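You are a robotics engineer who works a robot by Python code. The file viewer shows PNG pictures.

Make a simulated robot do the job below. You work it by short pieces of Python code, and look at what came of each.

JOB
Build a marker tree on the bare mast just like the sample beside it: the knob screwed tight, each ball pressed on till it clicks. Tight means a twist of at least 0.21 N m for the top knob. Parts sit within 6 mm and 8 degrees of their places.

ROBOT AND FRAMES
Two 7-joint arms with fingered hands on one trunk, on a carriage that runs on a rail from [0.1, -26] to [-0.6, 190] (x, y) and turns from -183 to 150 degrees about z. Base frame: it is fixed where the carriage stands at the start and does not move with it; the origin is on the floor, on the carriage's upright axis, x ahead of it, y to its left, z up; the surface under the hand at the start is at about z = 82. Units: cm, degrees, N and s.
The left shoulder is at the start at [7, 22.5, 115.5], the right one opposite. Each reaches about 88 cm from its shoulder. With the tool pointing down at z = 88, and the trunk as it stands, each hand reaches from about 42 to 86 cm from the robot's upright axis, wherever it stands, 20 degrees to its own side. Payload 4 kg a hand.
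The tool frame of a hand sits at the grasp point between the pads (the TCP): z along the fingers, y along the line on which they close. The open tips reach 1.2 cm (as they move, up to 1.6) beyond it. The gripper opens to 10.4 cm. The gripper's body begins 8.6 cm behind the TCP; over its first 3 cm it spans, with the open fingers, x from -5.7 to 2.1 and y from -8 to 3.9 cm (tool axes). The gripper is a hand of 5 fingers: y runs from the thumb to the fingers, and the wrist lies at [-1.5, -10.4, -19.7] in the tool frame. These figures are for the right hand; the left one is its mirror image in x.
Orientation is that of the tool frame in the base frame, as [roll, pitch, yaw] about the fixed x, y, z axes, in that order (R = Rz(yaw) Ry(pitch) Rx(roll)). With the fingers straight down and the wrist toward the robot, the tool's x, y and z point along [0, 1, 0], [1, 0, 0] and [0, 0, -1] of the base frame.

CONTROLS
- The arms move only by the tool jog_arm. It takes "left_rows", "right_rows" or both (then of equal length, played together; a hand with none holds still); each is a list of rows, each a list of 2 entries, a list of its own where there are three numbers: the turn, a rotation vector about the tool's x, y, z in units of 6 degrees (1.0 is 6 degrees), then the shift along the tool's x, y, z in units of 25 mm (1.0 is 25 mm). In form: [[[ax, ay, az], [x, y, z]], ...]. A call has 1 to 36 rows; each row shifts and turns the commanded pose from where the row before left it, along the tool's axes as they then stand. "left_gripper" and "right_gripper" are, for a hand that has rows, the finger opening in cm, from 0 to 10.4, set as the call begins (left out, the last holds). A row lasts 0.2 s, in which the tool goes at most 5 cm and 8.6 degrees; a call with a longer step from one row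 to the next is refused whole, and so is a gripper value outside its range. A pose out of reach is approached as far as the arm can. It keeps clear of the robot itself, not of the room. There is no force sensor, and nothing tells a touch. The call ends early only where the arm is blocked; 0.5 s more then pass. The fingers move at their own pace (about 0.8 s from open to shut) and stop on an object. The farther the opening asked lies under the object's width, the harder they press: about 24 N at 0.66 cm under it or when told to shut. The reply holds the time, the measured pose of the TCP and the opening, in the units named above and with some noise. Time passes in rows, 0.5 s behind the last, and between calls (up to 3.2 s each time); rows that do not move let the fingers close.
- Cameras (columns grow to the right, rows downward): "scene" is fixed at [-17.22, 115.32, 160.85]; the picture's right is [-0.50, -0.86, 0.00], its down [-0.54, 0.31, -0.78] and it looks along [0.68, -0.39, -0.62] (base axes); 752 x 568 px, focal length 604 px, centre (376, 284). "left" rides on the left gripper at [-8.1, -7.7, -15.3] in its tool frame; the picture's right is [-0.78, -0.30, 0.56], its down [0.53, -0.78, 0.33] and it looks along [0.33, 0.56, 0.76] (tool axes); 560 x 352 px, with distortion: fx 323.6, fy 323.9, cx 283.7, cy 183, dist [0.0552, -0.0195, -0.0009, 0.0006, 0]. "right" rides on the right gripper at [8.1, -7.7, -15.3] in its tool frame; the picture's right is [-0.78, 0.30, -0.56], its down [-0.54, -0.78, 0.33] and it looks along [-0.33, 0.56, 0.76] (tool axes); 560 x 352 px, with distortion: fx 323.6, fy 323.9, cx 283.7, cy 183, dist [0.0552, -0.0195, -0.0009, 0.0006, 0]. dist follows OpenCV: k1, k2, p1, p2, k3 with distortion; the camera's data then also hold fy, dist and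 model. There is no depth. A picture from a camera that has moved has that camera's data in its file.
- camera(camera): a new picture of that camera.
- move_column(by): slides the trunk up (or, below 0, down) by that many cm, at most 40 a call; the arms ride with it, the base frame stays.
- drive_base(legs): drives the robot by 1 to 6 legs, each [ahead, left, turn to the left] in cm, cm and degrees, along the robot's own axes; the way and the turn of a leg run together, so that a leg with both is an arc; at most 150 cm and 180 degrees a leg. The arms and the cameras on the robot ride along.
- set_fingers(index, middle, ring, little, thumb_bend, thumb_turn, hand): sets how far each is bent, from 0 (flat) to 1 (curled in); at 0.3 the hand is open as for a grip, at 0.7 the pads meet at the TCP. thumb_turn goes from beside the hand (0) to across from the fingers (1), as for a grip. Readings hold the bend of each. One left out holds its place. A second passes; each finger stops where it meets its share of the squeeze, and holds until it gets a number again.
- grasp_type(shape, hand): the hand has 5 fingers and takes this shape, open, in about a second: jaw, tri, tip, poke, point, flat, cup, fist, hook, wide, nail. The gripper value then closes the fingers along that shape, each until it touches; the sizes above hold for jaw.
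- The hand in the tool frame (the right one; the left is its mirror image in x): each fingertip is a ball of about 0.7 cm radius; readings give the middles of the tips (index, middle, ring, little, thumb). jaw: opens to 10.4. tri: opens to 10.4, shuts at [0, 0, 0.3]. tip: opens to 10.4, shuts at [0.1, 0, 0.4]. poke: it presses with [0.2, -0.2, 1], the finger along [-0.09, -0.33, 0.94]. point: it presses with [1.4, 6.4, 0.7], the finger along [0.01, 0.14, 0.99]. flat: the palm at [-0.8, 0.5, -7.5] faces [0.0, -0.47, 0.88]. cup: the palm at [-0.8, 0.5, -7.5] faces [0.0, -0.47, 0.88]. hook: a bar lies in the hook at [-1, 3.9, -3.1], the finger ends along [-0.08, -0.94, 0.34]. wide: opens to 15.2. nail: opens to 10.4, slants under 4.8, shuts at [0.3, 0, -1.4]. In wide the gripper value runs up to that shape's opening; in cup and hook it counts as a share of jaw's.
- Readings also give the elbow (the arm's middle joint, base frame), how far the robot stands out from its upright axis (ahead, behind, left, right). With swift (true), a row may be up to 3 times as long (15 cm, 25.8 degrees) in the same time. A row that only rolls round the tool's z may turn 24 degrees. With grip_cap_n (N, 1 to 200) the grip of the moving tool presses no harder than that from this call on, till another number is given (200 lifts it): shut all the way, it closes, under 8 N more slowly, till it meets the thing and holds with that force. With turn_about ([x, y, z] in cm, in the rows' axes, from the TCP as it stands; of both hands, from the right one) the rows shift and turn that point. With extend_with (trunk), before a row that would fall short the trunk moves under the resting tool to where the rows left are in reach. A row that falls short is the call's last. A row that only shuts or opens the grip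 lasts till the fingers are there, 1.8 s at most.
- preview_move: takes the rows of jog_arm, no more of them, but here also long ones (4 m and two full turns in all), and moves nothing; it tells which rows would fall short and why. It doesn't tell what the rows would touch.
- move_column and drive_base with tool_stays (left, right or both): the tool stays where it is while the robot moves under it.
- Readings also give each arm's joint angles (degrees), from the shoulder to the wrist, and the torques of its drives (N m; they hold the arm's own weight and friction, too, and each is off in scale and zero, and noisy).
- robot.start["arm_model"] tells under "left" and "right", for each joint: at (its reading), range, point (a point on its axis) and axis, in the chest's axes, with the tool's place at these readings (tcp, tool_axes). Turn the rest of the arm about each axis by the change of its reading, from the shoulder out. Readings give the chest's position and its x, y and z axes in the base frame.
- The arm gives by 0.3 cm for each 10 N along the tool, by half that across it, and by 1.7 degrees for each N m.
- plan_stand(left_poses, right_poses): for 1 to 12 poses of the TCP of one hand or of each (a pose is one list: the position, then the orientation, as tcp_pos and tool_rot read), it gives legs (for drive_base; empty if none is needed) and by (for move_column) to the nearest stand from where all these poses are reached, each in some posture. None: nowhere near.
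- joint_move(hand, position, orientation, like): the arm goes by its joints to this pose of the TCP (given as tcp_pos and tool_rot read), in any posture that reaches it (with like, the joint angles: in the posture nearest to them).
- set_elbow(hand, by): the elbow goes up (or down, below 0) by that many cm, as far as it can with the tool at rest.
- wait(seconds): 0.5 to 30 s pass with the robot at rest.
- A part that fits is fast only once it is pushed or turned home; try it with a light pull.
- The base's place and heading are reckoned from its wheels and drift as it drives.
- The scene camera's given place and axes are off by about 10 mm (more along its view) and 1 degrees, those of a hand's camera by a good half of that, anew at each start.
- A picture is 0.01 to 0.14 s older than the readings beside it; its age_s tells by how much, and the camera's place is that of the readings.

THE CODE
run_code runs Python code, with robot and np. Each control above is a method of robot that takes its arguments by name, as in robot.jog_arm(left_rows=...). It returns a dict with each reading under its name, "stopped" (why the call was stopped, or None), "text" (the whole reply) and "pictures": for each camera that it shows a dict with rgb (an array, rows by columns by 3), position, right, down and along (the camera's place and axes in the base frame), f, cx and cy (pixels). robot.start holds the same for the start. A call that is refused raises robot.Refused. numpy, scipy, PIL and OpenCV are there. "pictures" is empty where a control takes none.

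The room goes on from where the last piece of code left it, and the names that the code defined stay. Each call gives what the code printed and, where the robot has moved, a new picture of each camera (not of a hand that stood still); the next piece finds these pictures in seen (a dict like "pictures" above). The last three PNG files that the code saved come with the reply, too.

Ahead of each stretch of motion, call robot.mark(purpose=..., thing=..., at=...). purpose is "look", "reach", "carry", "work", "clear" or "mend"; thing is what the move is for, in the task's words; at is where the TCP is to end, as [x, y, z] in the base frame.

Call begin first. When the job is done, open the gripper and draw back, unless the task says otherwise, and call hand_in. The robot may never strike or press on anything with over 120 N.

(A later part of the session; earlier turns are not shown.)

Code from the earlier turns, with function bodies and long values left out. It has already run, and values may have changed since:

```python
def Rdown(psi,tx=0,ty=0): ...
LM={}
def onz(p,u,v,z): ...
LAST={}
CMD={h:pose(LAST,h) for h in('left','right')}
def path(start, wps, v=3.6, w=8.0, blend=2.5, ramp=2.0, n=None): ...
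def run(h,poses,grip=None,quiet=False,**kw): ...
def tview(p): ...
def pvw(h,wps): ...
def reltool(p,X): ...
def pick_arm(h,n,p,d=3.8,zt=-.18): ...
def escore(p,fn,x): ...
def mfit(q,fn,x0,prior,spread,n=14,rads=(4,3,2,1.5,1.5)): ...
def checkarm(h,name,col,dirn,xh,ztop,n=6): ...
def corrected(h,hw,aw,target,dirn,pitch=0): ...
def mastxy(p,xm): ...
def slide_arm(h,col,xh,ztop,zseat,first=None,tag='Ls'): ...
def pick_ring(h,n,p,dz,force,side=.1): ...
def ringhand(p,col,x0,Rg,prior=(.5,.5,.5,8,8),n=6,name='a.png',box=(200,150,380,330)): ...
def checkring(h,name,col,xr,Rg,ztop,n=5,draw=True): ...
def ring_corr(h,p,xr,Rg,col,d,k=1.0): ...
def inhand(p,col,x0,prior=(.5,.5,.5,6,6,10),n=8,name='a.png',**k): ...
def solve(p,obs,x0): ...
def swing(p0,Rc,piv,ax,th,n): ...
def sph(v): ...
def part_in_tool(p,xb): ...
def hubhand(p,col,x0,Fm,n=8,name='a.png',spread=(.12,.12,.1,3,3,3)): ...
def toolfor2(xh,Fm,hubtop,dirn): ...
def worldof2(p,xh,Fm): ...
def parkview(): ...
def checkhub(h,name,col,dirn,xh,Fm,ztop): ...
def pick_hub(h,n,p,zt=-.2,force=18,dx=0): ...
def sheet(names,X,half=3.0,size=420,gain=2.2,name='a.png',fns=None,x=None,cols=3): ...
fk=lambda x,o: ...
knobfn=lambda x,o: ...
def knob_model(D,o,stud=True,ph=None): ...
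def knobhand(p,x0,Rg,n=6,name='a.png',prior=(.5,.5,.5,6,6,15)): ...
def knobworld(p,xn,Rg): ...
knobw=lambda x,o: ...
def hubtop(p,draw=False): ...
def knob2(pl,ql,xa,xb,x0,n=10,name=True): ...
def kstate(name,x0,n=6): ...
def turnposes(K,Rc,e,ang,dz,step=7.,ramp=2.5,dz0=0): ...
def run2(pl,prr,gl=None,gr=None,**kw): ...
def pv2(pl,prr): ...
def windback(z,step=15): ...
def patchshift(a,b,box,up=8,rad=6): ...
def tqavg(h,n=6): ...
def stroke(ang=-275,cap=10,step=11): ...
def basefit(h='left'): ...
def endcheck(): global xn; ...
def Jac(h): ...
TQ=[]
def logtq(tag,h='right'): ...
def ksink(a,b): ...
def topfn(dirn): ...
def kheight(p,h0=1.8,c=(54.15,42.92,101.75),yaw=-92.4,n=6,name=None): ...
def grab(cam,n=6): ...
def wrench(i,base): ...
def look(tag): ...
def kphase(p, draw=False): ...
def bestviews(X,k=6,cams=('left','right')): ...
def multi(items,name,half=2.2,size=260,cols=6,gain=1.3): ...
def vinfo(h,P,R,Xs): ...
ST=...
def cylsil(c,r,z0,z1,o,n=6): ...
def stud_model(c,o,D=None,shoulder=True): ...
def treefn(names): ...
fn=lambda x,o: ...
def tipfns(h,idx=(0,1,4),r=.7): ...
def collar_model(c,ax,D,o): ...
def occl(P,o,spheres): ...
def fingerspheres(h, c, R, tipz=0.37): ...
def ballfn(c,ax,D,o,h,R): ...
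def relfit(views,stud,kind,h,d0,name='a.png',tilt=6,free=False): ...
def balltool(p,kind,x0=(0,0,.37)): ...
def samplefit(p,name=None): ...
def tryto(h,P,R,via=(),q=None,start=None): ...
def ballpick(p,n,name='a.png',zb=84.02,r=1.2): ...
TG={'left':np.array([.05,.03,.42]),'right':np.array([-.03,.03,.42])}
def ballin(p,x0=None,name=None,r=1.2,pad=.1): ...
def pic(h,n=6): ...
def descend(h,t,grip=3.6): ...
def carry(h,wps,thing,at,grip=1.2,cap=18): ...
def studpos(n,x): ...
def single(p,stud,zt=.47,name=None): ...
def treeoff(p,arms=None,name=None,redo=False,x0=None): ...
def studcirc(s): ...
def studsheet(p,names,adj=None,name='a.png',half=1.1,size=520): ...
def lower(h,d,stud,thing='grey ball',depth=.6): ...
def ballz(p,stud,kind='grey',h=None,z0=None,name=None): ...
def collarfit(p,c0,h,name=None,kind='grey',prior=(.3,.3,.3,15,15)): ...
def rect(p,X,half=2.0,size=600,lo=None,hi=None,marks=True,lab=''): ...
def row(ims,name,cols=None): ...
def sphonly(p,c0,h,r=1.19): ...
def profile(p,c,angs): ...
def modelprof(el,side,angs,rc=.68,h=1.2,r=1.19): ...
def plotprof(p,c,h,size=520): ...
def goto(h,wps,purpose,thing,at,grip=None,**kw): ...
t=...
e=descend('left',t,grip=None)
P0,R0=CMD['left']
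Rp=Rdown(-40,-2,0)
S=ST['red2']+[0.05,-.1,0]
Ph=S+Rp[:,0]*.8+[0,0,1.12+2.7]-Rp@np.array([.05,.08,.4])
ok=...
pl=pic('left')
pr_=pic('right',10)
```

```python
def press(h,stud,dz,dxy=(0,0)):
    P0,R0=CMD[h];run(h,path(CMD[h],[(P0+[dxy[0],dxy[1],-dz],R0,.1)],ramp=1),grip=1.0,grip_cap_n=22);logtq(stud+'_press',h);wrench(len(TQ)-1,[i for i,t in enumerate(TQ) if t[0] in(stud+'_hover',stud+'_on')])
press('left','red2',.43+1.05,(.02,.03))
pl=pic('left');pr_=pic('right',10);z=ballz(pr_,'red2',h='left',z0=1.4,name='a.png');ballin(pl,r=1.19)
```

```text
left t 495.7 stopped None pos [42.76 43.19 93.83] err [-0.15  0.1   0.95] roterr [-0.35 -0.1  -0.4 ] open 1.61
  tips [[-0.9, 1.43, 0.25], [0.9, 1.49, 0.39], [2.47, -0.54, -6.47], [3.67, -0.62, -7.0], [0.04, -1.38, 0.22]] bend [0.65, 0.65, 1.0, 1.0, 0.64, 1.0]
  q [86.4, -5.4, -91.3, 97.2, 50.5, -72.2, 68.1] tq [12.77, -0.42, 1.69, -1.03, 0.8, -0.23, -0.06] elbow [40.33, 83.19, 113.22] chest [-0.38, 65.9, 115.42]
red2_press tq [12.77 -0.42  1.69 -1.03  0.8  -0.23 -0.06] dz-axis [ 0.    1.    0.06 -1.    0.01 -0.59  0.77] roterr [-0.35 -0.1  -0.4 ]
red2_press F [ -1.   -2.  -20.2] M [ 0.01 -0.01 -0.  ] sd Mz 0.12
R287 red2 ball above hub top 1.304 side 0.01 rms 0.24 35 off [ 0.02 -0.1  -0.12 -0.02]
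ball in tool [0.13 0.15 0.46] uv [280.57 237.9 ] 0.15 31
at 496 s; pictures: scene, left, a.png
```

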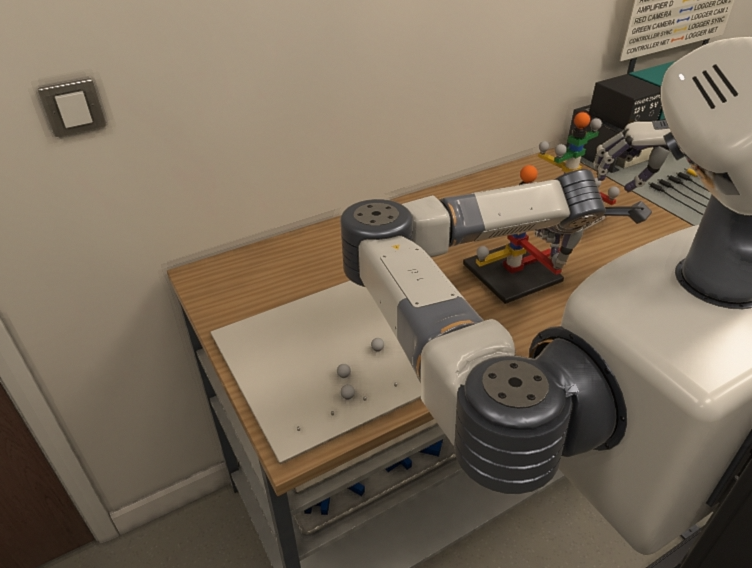

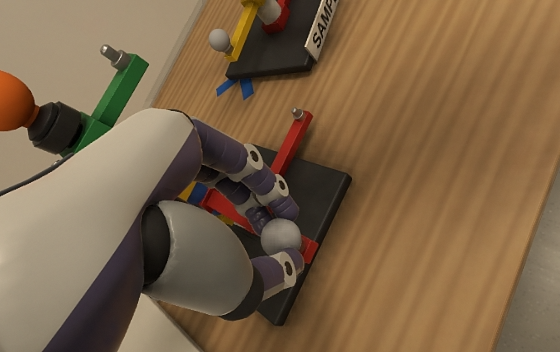

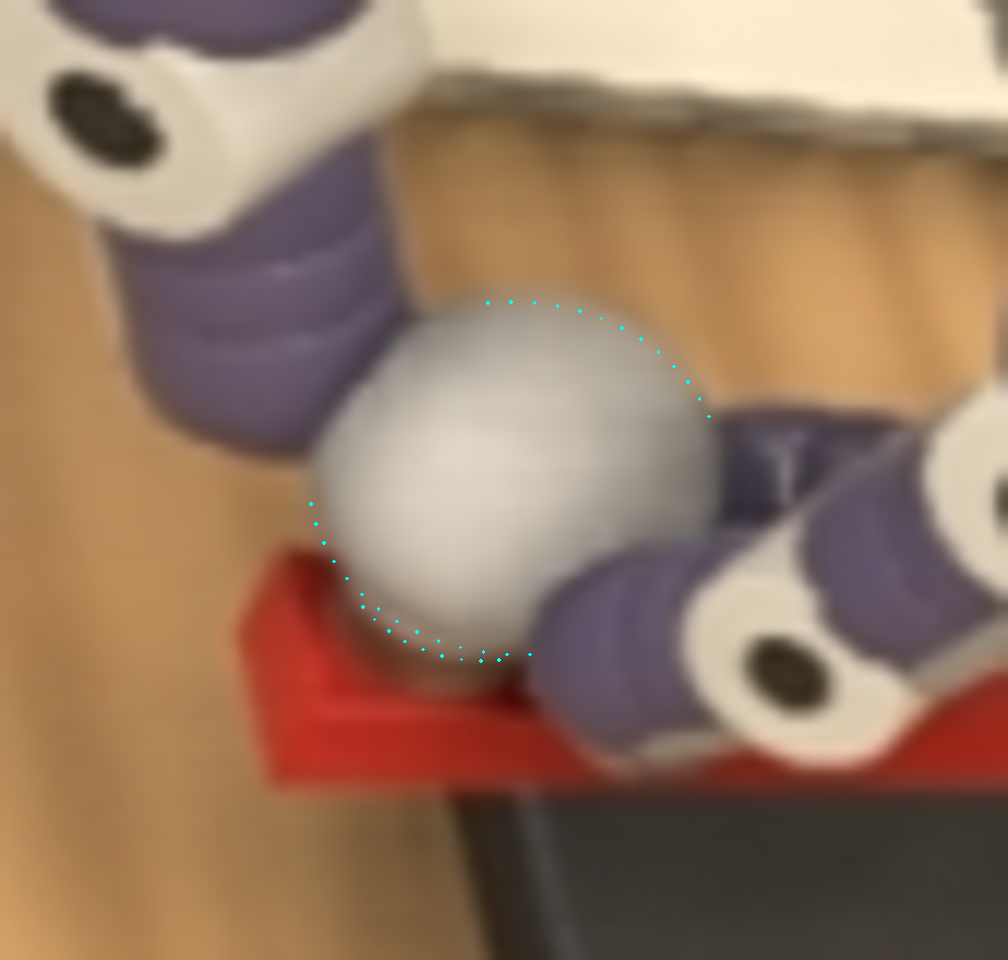

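```python
def pull(h,stud,up1,up2):
    P0,R0=CMD[h];ib=[i for i,t in enumerate(TQ) if t[0] in(stud+'_hover',stud+'_on')]
    run(h,path(CMD[h],[(P0+[0,0,up1],R0,.25)],ramp=1),quiet=True);logtq(stud+'_neutral',h);wrench(len(TQ)-1,ib)
    run(h,path(CMD[h],[(P0+[0,0,up2],R0,.08)],ramp=1),grip_cap_n=3);logtq(stud+'_pull',h);wrench(len(TQ)-1,ib)
pull('left','red2',.9,1.45)
pl=pic('left');pr_=pic('right',10);z=ballz(pr_,'red2',h='left',z0=1.45,name='a.png');ballin(pl,r=1.19,x0=[.05,.1,.7])
```

```text
red2_neutral tq [20.78 -0.66  8.29 -0.81 -0.6   0.34  0.01] dz-axis [ 0.    1.    0.06 -1.    0.   -0.58  0.78] roterr [-0.01  0.14 -0.3 ]
red2_neutral F [-1.2  0.2 -1.4] M [ 0.07 -0.01 -0.01] sd Mz 0.11
left t 497.6 stopped None pos [42.89 43.2  94.14] err [-0.02  0.11 -0.19] roterr [ 0.12  0.29 -0.4 ] open 1.63
  tips [[-0.89, 1.52, 0.42], [0.96, 1.42, 0.42], [2.47, -0.54, -6.47], [3.67, -0.62, -7.0], [0.04, -1.48, 0.27]] bend [0.64, 0.63, 1.0, 1.0, 0.64, 1.0]
  q [86.9, -5.3, -90.5, 97.2, 51.6, -73.0, 67.5] tq [22.97, -0.6, 10.41, -0.47, -0.91, 0.53, 0.07] elbow [40.64, 83.14, 113.51] chest [-0.2, 65.71, 115.54]
red2_pull tq [22.97 -0.6  10.41 -0.47 -0.91  0.53  0.07] dz-axis [ 0.    1.    0.05 -1.   -0.   -0.58  0.78] roterr [ 0.12  0.29 -0.4 ]
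red2_pull F [-1.9  1.3  4.5] M [ 0.07 -0.    0.02] sd Mz 0.11
R288 red2 ball above hub top 1.35 side 0.02 rms 0.26 38 off [-0.09 -0.02 -0.12 -0.03]
ball in tool [0.05 0.   0.75] uv [285.18 240.41] 0.19 23
at 498 s; pictures: scene, left, a.png
```

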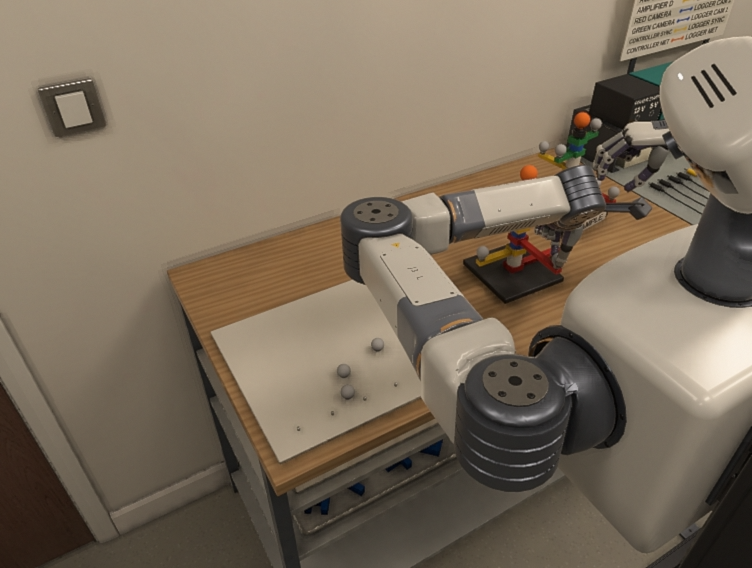

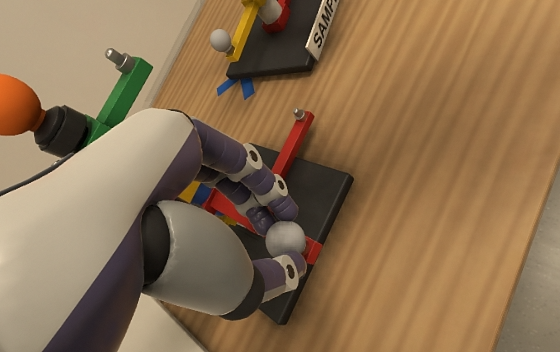

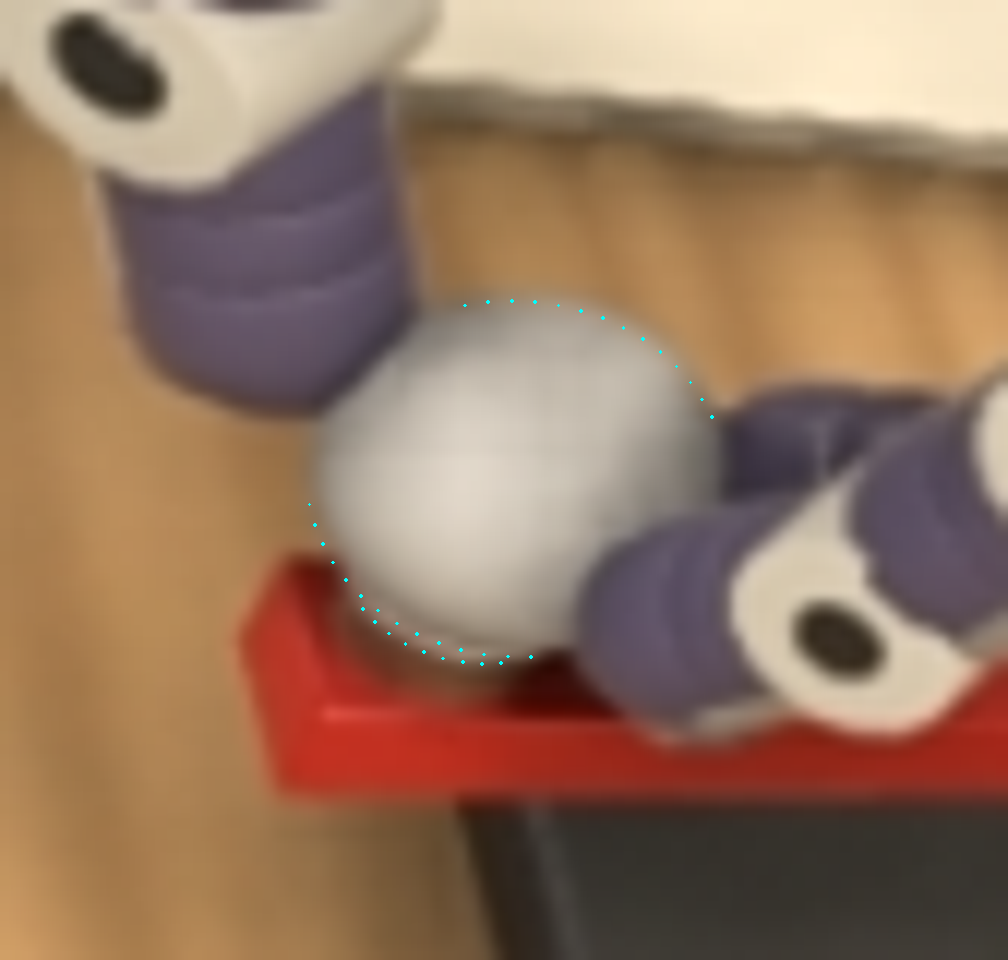

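```python
P0,R0=CMD['left']
robot.mark(purpose='clear',thing='grey ball',at=[42.8,43.5,97.5])
run('left',[CMD['left']],grip=3.4,quiet=True)
Rg=Rdown(-70,-2,0);Ph=LM['ball3']+[0,.05,4.8]
ok=goto('left',[(P0+[0,.2,3],R0,.45),(P0+[-1,10,4.5],Rdown(-46,-2,0)),(Ph+[0,-5,4],Rdown(-68,-2,0)),(Ph,Rg,.7)],'reach','grey ball',LM['ball3']+[0,0,.3])
if ok:
    pl=pic('left',8);t=ballpick(pl,'ball3',r=1.19);pr_=pic('right',8);ballz(pr_,'red2',name='b.png')
```

```text
arm axis clearance {'mast': np.float64(22.4), 's_top': np.float64(46.4), 's_gL': np.float64(43.5)} allok True q end [ 77.  76. -90. 123. 101. -46. -32.] elbow [ 16.42 120.81 113.32]
18 every row is in reach
left t 503.2 stopped None pos [42.01 88.27 88.66] err [ 0.15  0.11 -0.16] roterr [ 0.21  0.29 -0.2 ] open 3.29
  tips [[-0.91, 2.42, 0.35], [0.93, 2.32, 0.35], [2.51, -0.77, -5.61], [3.62, -0.87, -6.16], [0.03, -2.52, 0.36]] bend [0.57, 0.56, 0.95, 0.96, 0.57, 1.0]
  q [72.5, 75.8, -85.6, 121.8, 100.0, -47.1, -32.9] tq [13.49, 2.35, 8.1, 0.38, 0.24, 0.92, 0.09] elbow [16.64, 120.91, 113.23] chest [-0.17, 65.84, 115.99]
ball3 shift [-0.03 -0.08  0.03] sd [0.04 0.02 0.07] tool [-0.17 -0.29  4.58] rms 0.13 56 free [-0.04 -0.07  0.06]
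R289 red2 ball above hub top 1.358 side 0.03 rms 0.25 66 off [-0.09 -0.03 -0.12 -0.11]
at 503 s; pictures: scene, left, a.png, b.png
```

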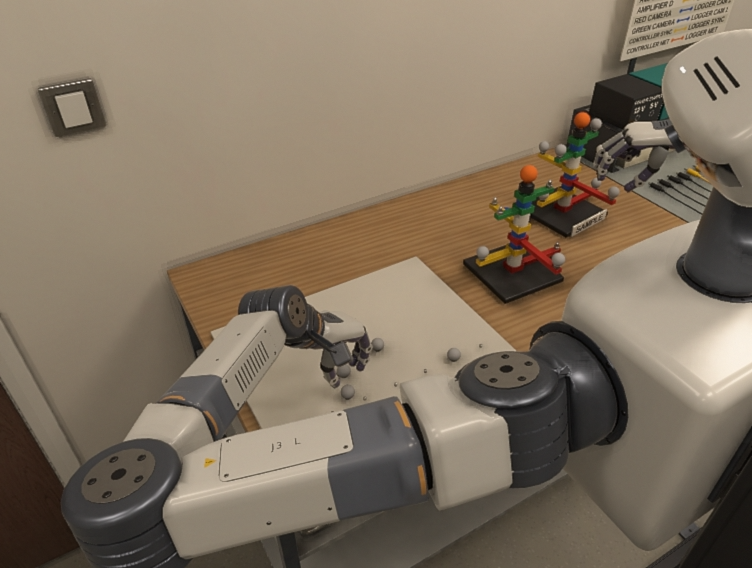

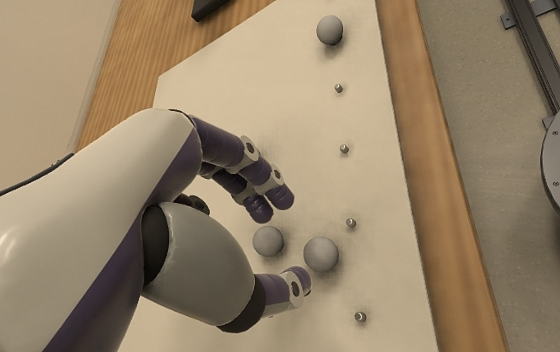

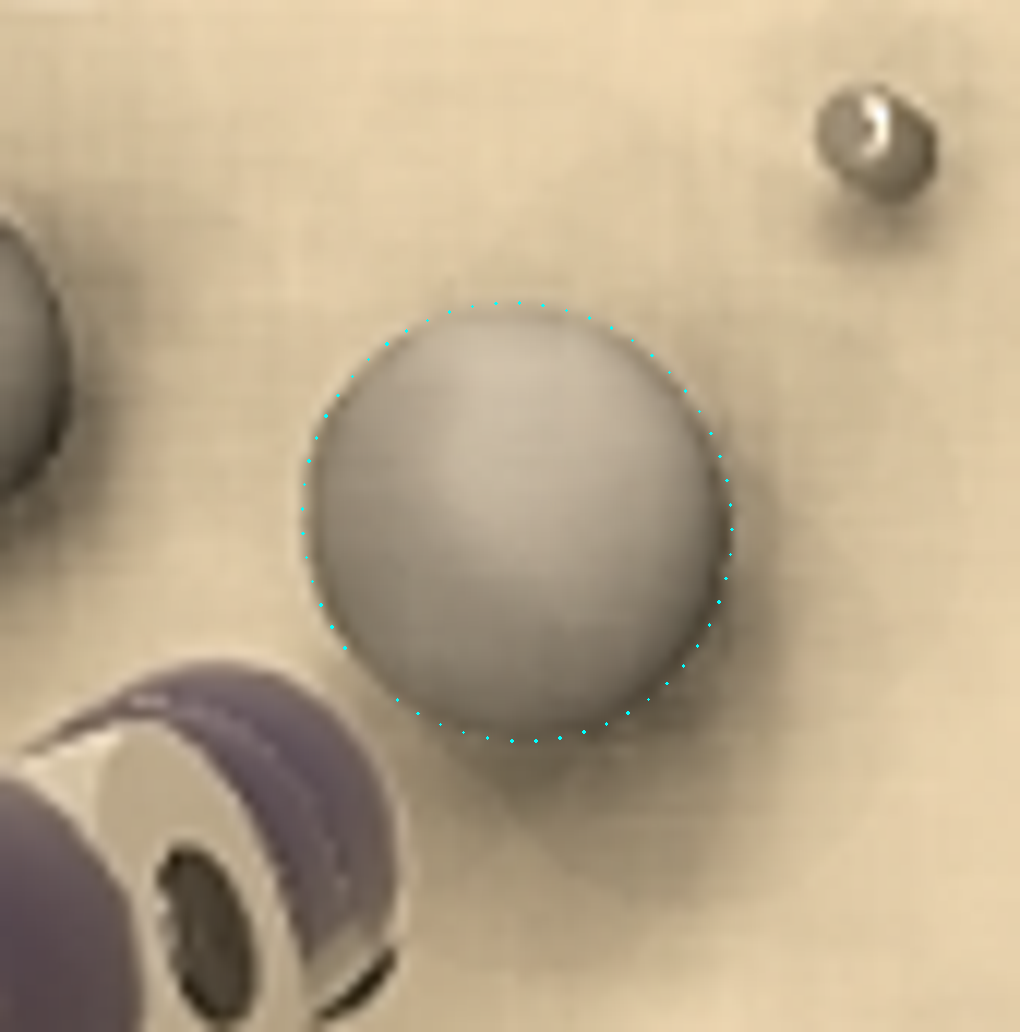

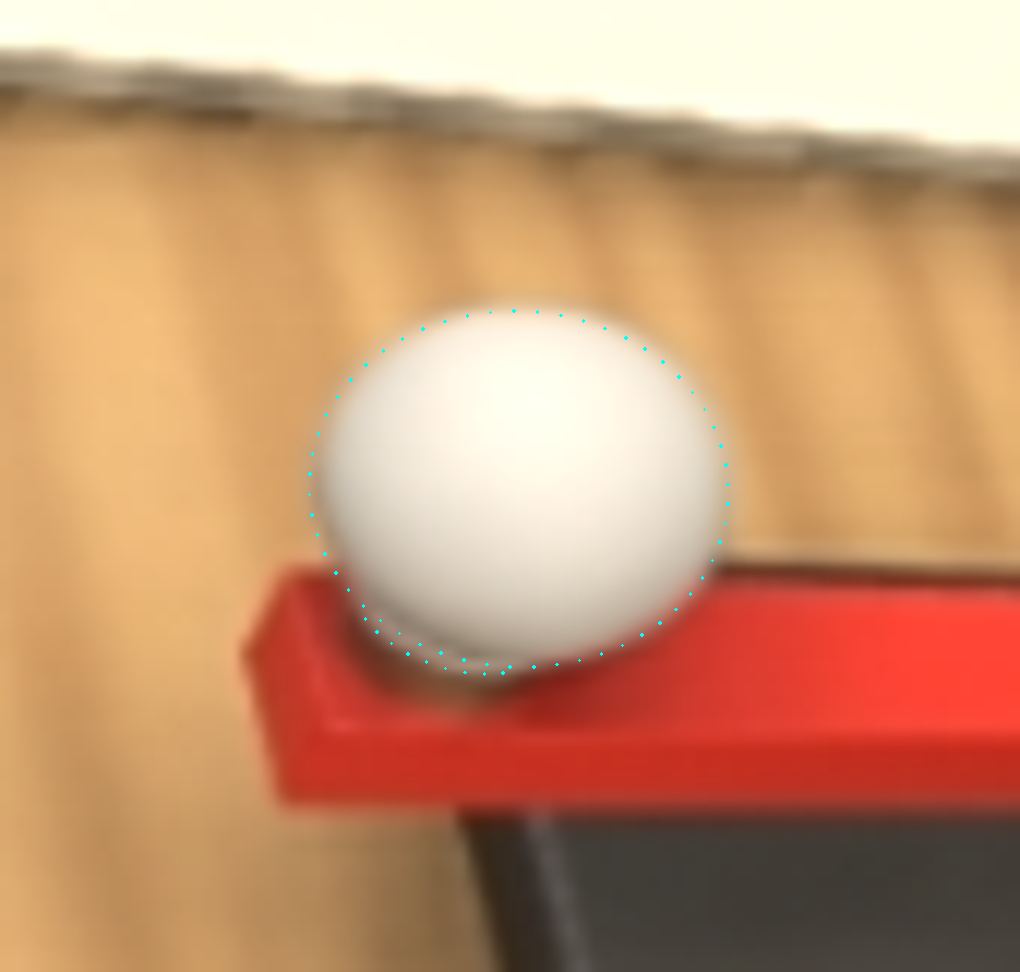

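```python
Xp=onz(pl,349.7,221,83.55);tp,_=reltool(pl,np.array(Xp));print('pin',Xp,'in tool after descent',tp-(t-TG['left']))
tb,_=reltool(pl,LM['ball2']);print('ball2 in tool after descent',tb-(t-TG['left']))
tips=np.array(LAST['left_fingertips'])[[0,1,4]];pp=tp-(t-TG['left']);cl=min(np.linalg.norm(((1-s)*a+s*a*[1,.63,1]-pp)[:2]) for a in tips for s in (0,.5,1));print('pin to tip centre',cl)
if cl>1.15:
    TG['left']=np.array([.05,.05,.3]);e=descend('left',t,grip=None)
    if e<.1:
        run('left',[CMD['left']],grip=1.2,grip_cap_n=6);p=pic('left');xb=ballin(p,name='b.png',r=1.19)
```

```text
pin [39.75 85.98 83.55] in tool after descent [-2.61  1.24  0.85]
ball2 in tool after descent [3.78 2.94 0.4 ]
pin to tip centre 1.7269153190705184
to [41.58 88.26 84.53]
left t 504.5 stopped None pos [41.71 88.18 84.29] err [ 0.13 -0.08 -0.24] roterr [ 0.21  0.29 -0.2 ] open 3.29
  tips [[-0.91, 2.42, 0.35], [0.93, 2.32, 0.35], [2.51, -0.77, -5.61], [3.62, -0.87, -6.16], [0.03, -2.52, 0.36]] bend [0.57, 0.56, 0.95, 0.96, 0.57, 1.0]
  q [67.5, 74.4, -87.8, 119.9, 96.7, -42.0, -34.9] tq [12.78, 3.21, 7.93, 0.33, 0.28, 1.06, 0.03] elbow [16.74, 120.53, 111.78] chest [-0.16, 65.83, 115.99]
ball in tool [0.19 0.07 0.55] uv [281.17 239.92] 0.18 55
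off across the view [ 0.02 -0.09  0.03] 0.09768372997491424
left t 506.1 stopped None pos [41.71 88.2  84.29] err [ 0.13 -0.06 -0.24] roterr [ 0.25  0.2  -0.2 ] open 1.5
  tips [[-0.81, 1.34, 0.38], [0.76, 1.54, 0.44], [2.55, -0.72, -6.08], [3.59, -0.79, -6.58], [-0.03, -1.7, 0.27]] bend [0.64, 0.64, 0.99, 0.99, 0.63, 1.0]
  q [67.5, 74.4, -87.8, 119.9, 96.6, -42.0, -34.9] tq [13.18, 3.26, 7.9, 0.35, 0.32, 0.91, 0.08] elbow [16.74, 120.53, 111.78] chest [-0.17, 65.83, 115.99]
ball in tool [ 0.04 -0.14  0.31] uv [281.8  241.05] 0.13 29
at 506 s; pictures: scene, left, a.png, b.png
```

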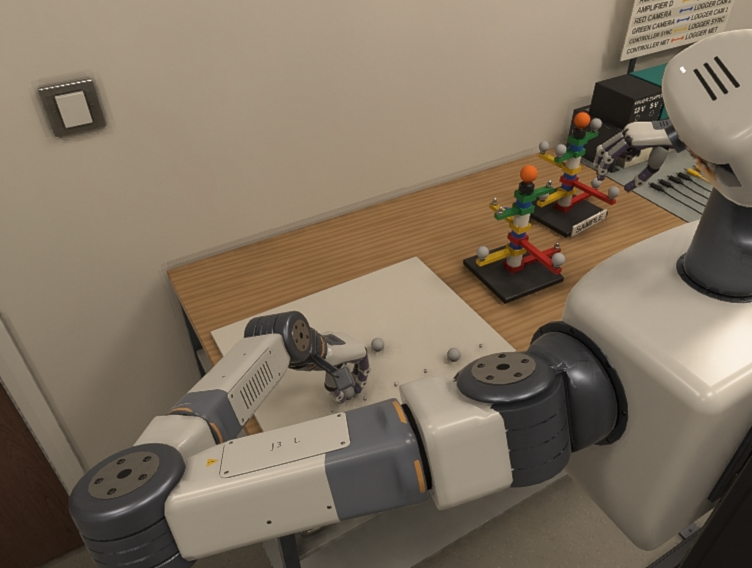

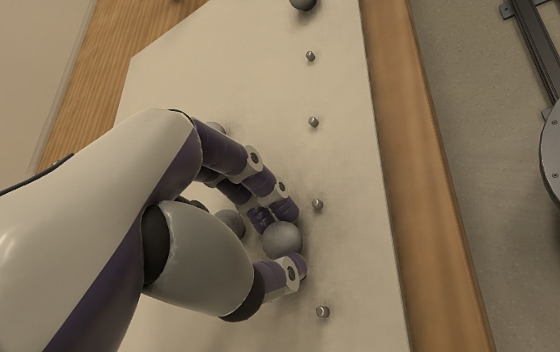

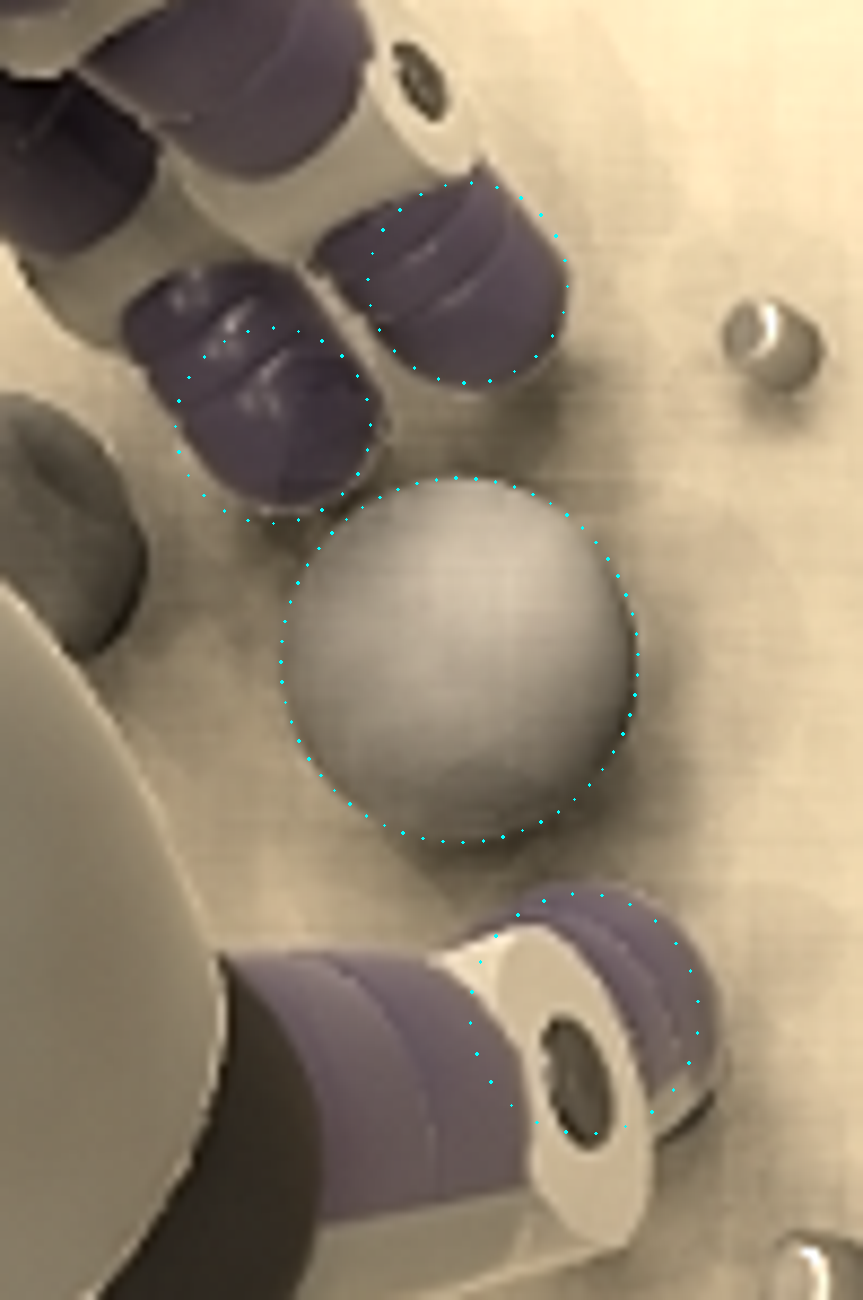

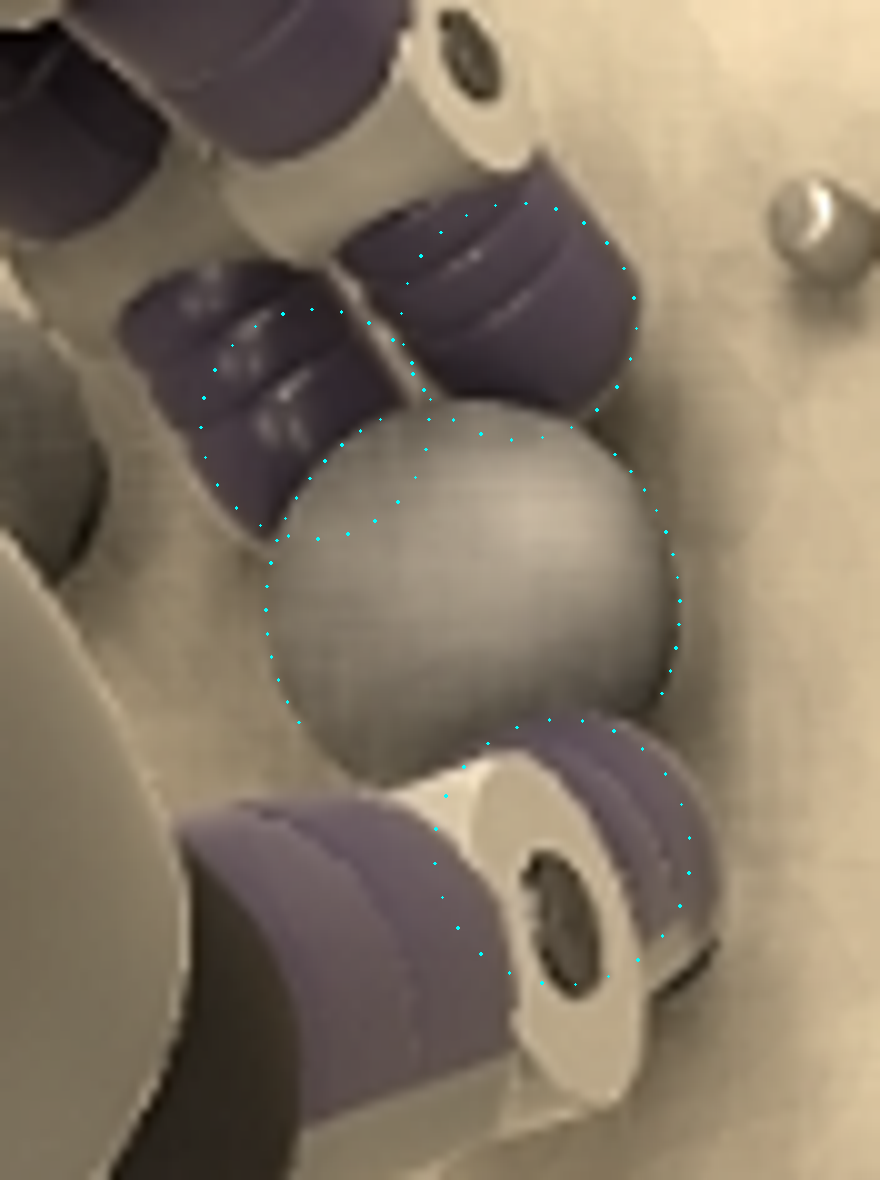

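```python
P0,R0=CMD['left'];Rp=Rdown(-18,-2,0);S=ST['green1']+[0.05,-.1,0]
Ph=S+Rp[:,0]*.8+[0,0,1.12+2.7]-Rp@np.array([.05,.03,.45])
ok=carry('left',[(P0+[0,0,2.6],R0,.35),(P0+[2,-6,10],Rdown(-62,-2,0)),(Ph+[-1,8,1.2],Rp),(Ph,Rp,.6)],'grey ball',S+[0,0,1.8],grip=None,cap=6)
if ok:
    pl=pic('left',8);pr_=pic('right',16);d1=single(pl,'green1',zt=.5);d,m=relfit([pl,pr_],'green1','grey','left',d1,tilt=3)
    c=sphonly(pr_,studpos('green1',pr_['tree'])+[0,0,1.12]+d,'left');row([rect(pr_,c,half=2.1,size=700),plotprof(pr_,c,'left',700)],'b.png')
```

```text
arm axis clearance {'mast': np.float64(22.1), 's_top': np.float64(45.1), 's_gL': np.float64(43.1)} allok True q end [ 95.  -2. -84.  84.  58. -81.  69.] elbow [ 40.6   85.42 118.98]
19 every row is in reach
left t 510.2 stopped None pos [ 54.84  48.82 103.14] err [-0.08 -0.15 -0.09] roterr [-0.1   0.35 -0.1 ] open 1.58
  tips [[-0.81, 1.34, 0.38], [0.89, 1.51, 0.44], [2.38, -0.52, -6.24], [3.62, -0.63, -6.78], [0.08, -1.62, 0.33]] bend [0.64, 0.64, 1.0, 1.0, 0.63, 1.0]
  q [94.7, -1.6, -83.9, 83.8, 58.4, -81.3, 68.4] tq [24.09, 0.63, 8.72, -1.23, -1.06, 0.58, 0.09] elbow [40.55, 85.5, 118.61] chest [-0.23, 65.68, 115.7]
ball in tool [ 0.15 -0.08  0.35] uv [280.47 241.28] 0.2 32
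single view: ball tool [ 0.23 -0.01  0.5 ] tree off [ 0.1  -0.52  0.01 -0.08] stud adj [-0.04  0.   -0.  ] ball-pin top [0.22 0.96 2.51]
ball-pin top [0.16 0.92 2.6 ] sd [0.03 0.02 0.04] tilt [ 0.13 -0.01] [2.19 2.19] mouth [0.15 0.92 1.43] rms 0.14 152
  tree offs [ 0.11 -0.52  0.01 -0.08 -0.01 -0.11] stud offs [ 0.08 -0.52  0.01 -0.06 -0.   -0.1 ]
at 510 s; pictures: scene, left, a.png, b.png
```

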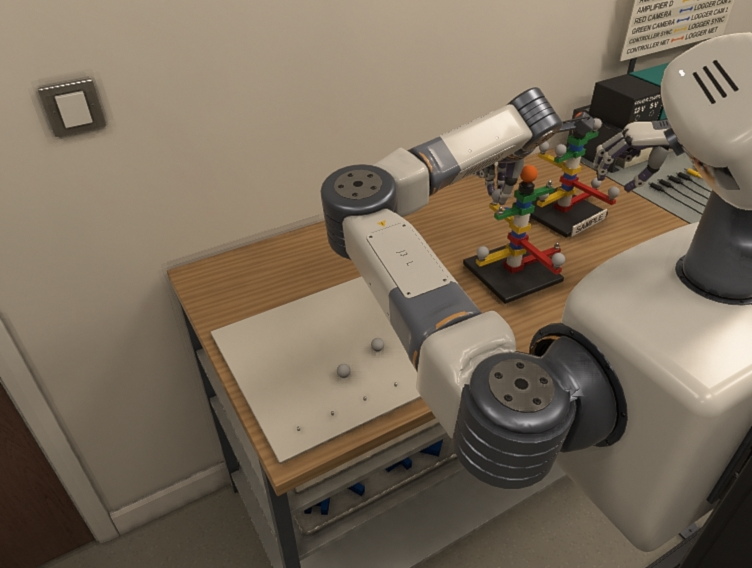

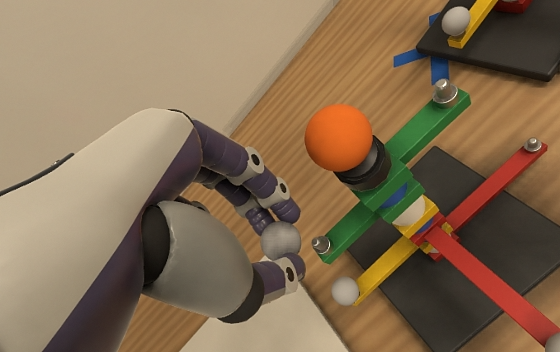

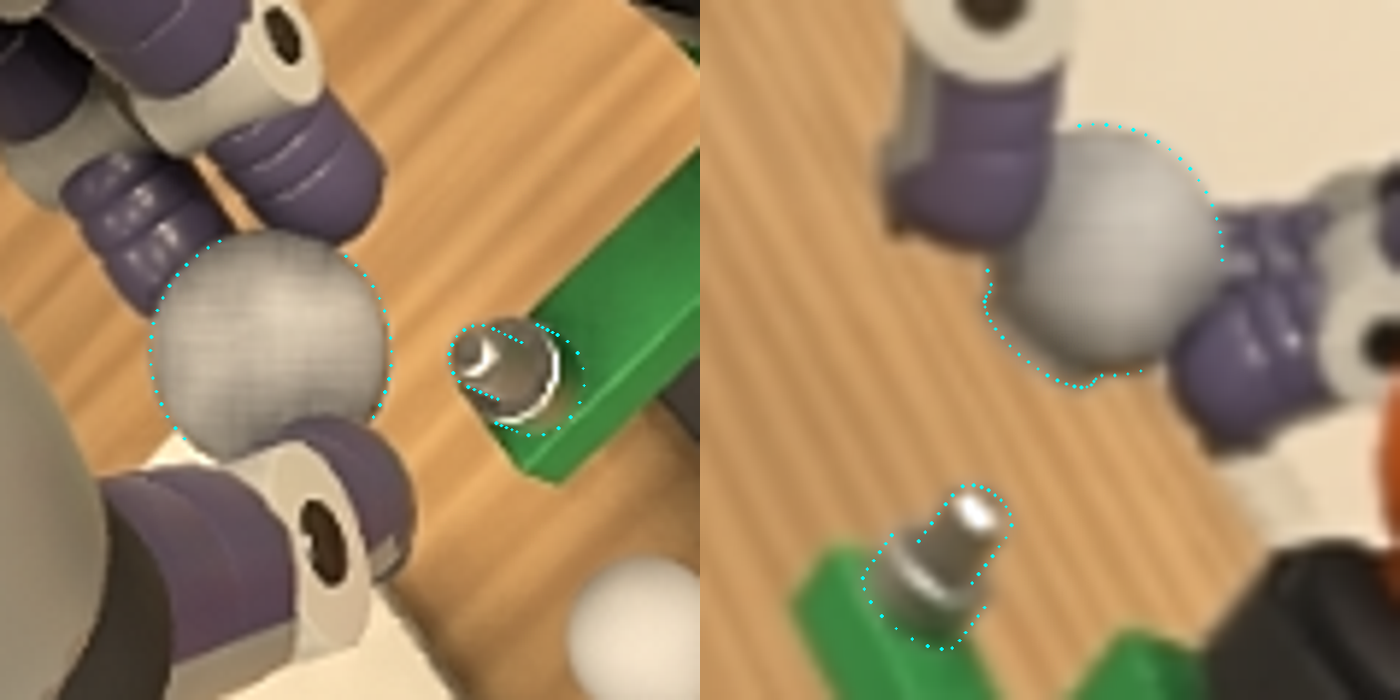

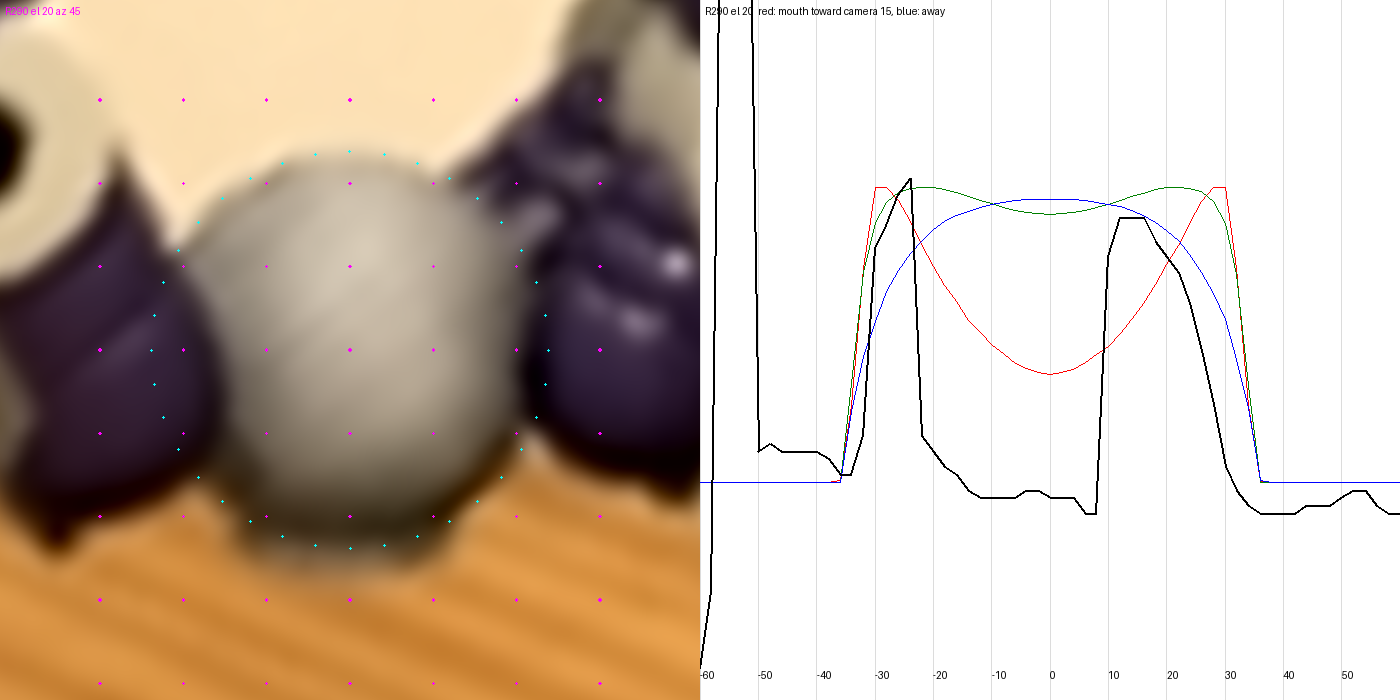

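```python
lower('left',[.14,.94,2.58],'green1',depth=.45)
pl=pic('left');pr_=pic('right',10);z=ballz(pr_,'green1',h='left',z0=2.0,name='a.png');d=single(pl,'green1',zt=.42)
```

```text
green1_hover tq [24.09  0.63  8.72 -1.23 -1.06  0.58  0.09] dz-axis [-0.    1.   -0.08 -0.99 -0.11 -0.58  0.78] roterr [-0.1   0.35 -0.1 ]
left t 511.6 stopped None pos [ 54.63  48.04 101.34] err [-0.15  0.01 -0.06] roterr [ 0.03  0.41 -0.3 ] open 1.56
  tips [[-0.76, 1.25, 0.39], [0.84, 1.57, 0.42], [2.54, -0.48, -6.28], [3.71, -0.62, -6.8], [0.08, -1.62, 0.33]] bend [0.65, 0.64, 1.0, 1.0, 0.62, 1.0]
  q [96.2, -2.8, -88.8, 83.0, 59.8, -77.3, 71.3] tq [24.04, 1.27, 9.06, -0.97, -1.0, 0.46, 0.07] elbow [40.52, 84.88, 119.61] chest [-0.21, 65.88, 115.87]
green1_on tq [24.04  1.27  9.06 -0.97 -1.    0.46  0.07] dz-axis [ 0.    0.99 -0.11 -0.99 -0.03 -0.59  0.78] roterr [ 0.03  0.41 -0.3 ]
green1_on F [-0.7  1.3  0.7] M [-0.05  0.01 -0.02] sd Mz 0.11
R291 green1 ball above hub top 1.964 side -0.02 rms 0.22 42 off [-0.06 -0.01 -0.15 -0.1 ]
ball in tool [ 0.13 -0.17  0.32] uv [280.96 242.23] 0.09 29
single view: ball tool [ 0.18 -0.12  0.42] tree off [ 0.07 -0.3   0.11 -0.17] stud adj [0.01 0.02 0.  ] ball-pin top [-0.03 -0.03  0.84]
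at 512 s; pictures: scene, left, a.png
```

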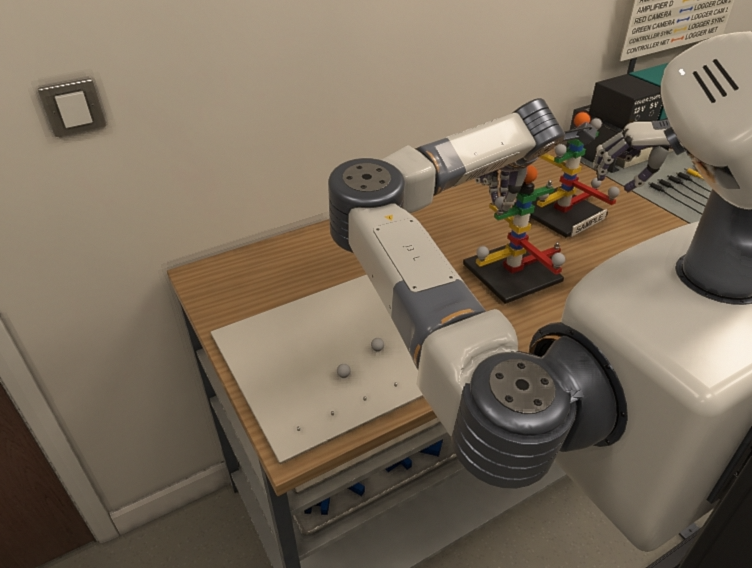

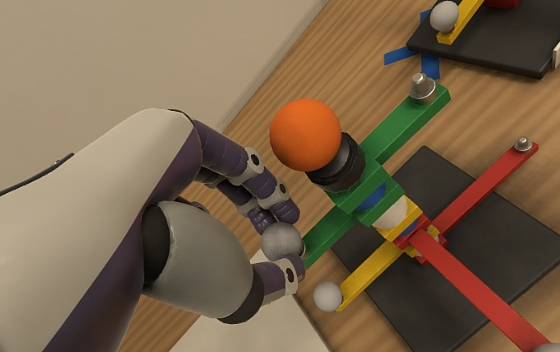

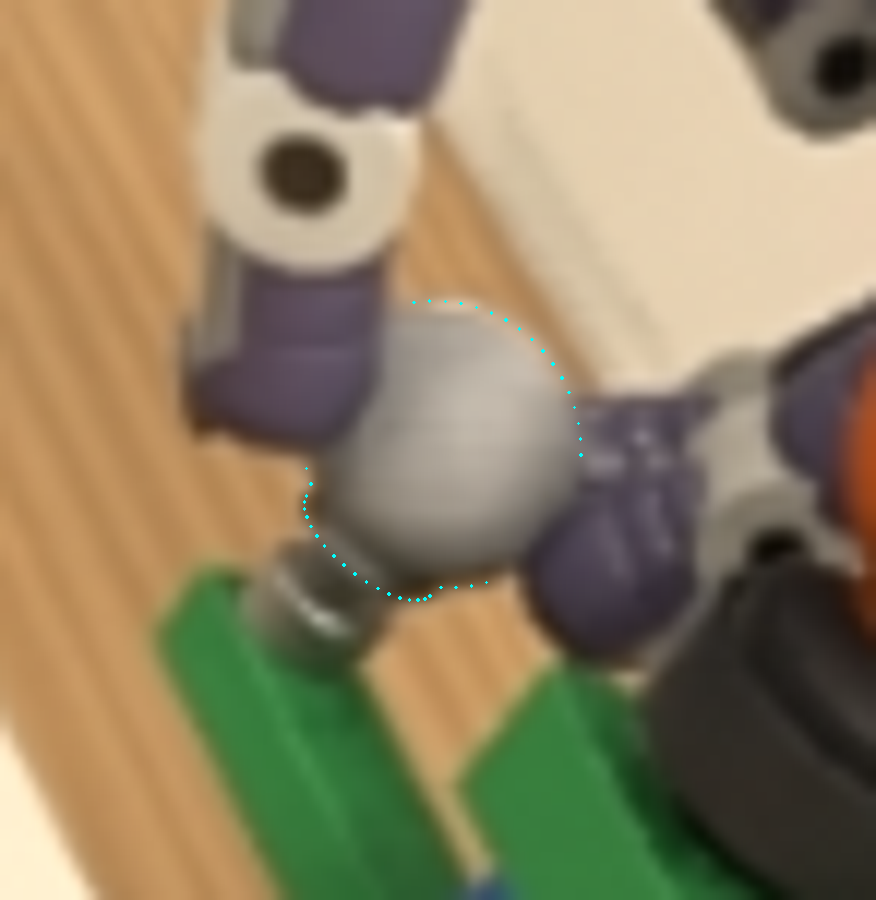

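```python
P0,R0=CMD['left'];run('left',path(CMD['left'],[(P0+[0,0,-.5],R0,.1)],ramp=1),quiet=True)
press('left','green1',.08+1.15)
pl=pic('left');pr_=pic('right',10);z=ballz(pr_,'green1',h='left',z0=1.4,name='a.png');ballin(pl,r=1.19)
```

```text
left t 513.6 stopped None pos [ 54.61  48.06 100.61] err [-0.17  0.03  0.94] roterr [-0.51  0.06 -0.3 ] open 1.52
  tips [[-0.82, 1.15, 0.34], [0.96, 1.4, 0.34], [2.4, -0.38, -6.51], [3.67, -0.49, -7.0], [0.02, -1.46, 0.18]] bend [0.67, 0.65, 1.0, 1.0, 0.63, 1.0]
  q [95.2, -2.6, -89.3, 83.3, 58.6, -76.7, 71.8] tq [12.75, 0.27, 1.5, -0.76, 0.74, -0.1, 0.05] elbow [40.62, 84.89, 119.25] chest [-0.51, 65.8, 115.79]
green1_press tq [12.75  0.27  1.5  -0.76  0.74 -0.1   0.05] dz-axis [ 0.    1.   -0.09 -1.   -0.02 -0.6   0.78] roterr [-0.51  0.06 -0.3 ]
green1_press F [  1.9  -2.2 -22.4] M [-0.06  0.02  0.08] sd Mz 0.11
R292 green1 ball above hub top 1.423 side -0.02 rms 0.31 39 off [ 0.09 -0.05 -0.12 -0.16]
ball in tool [ 0.2  -0.02  0.22] uv [278.29 240.24] 0.27 27
at 514 s; pictures: scene, left, a.png
```

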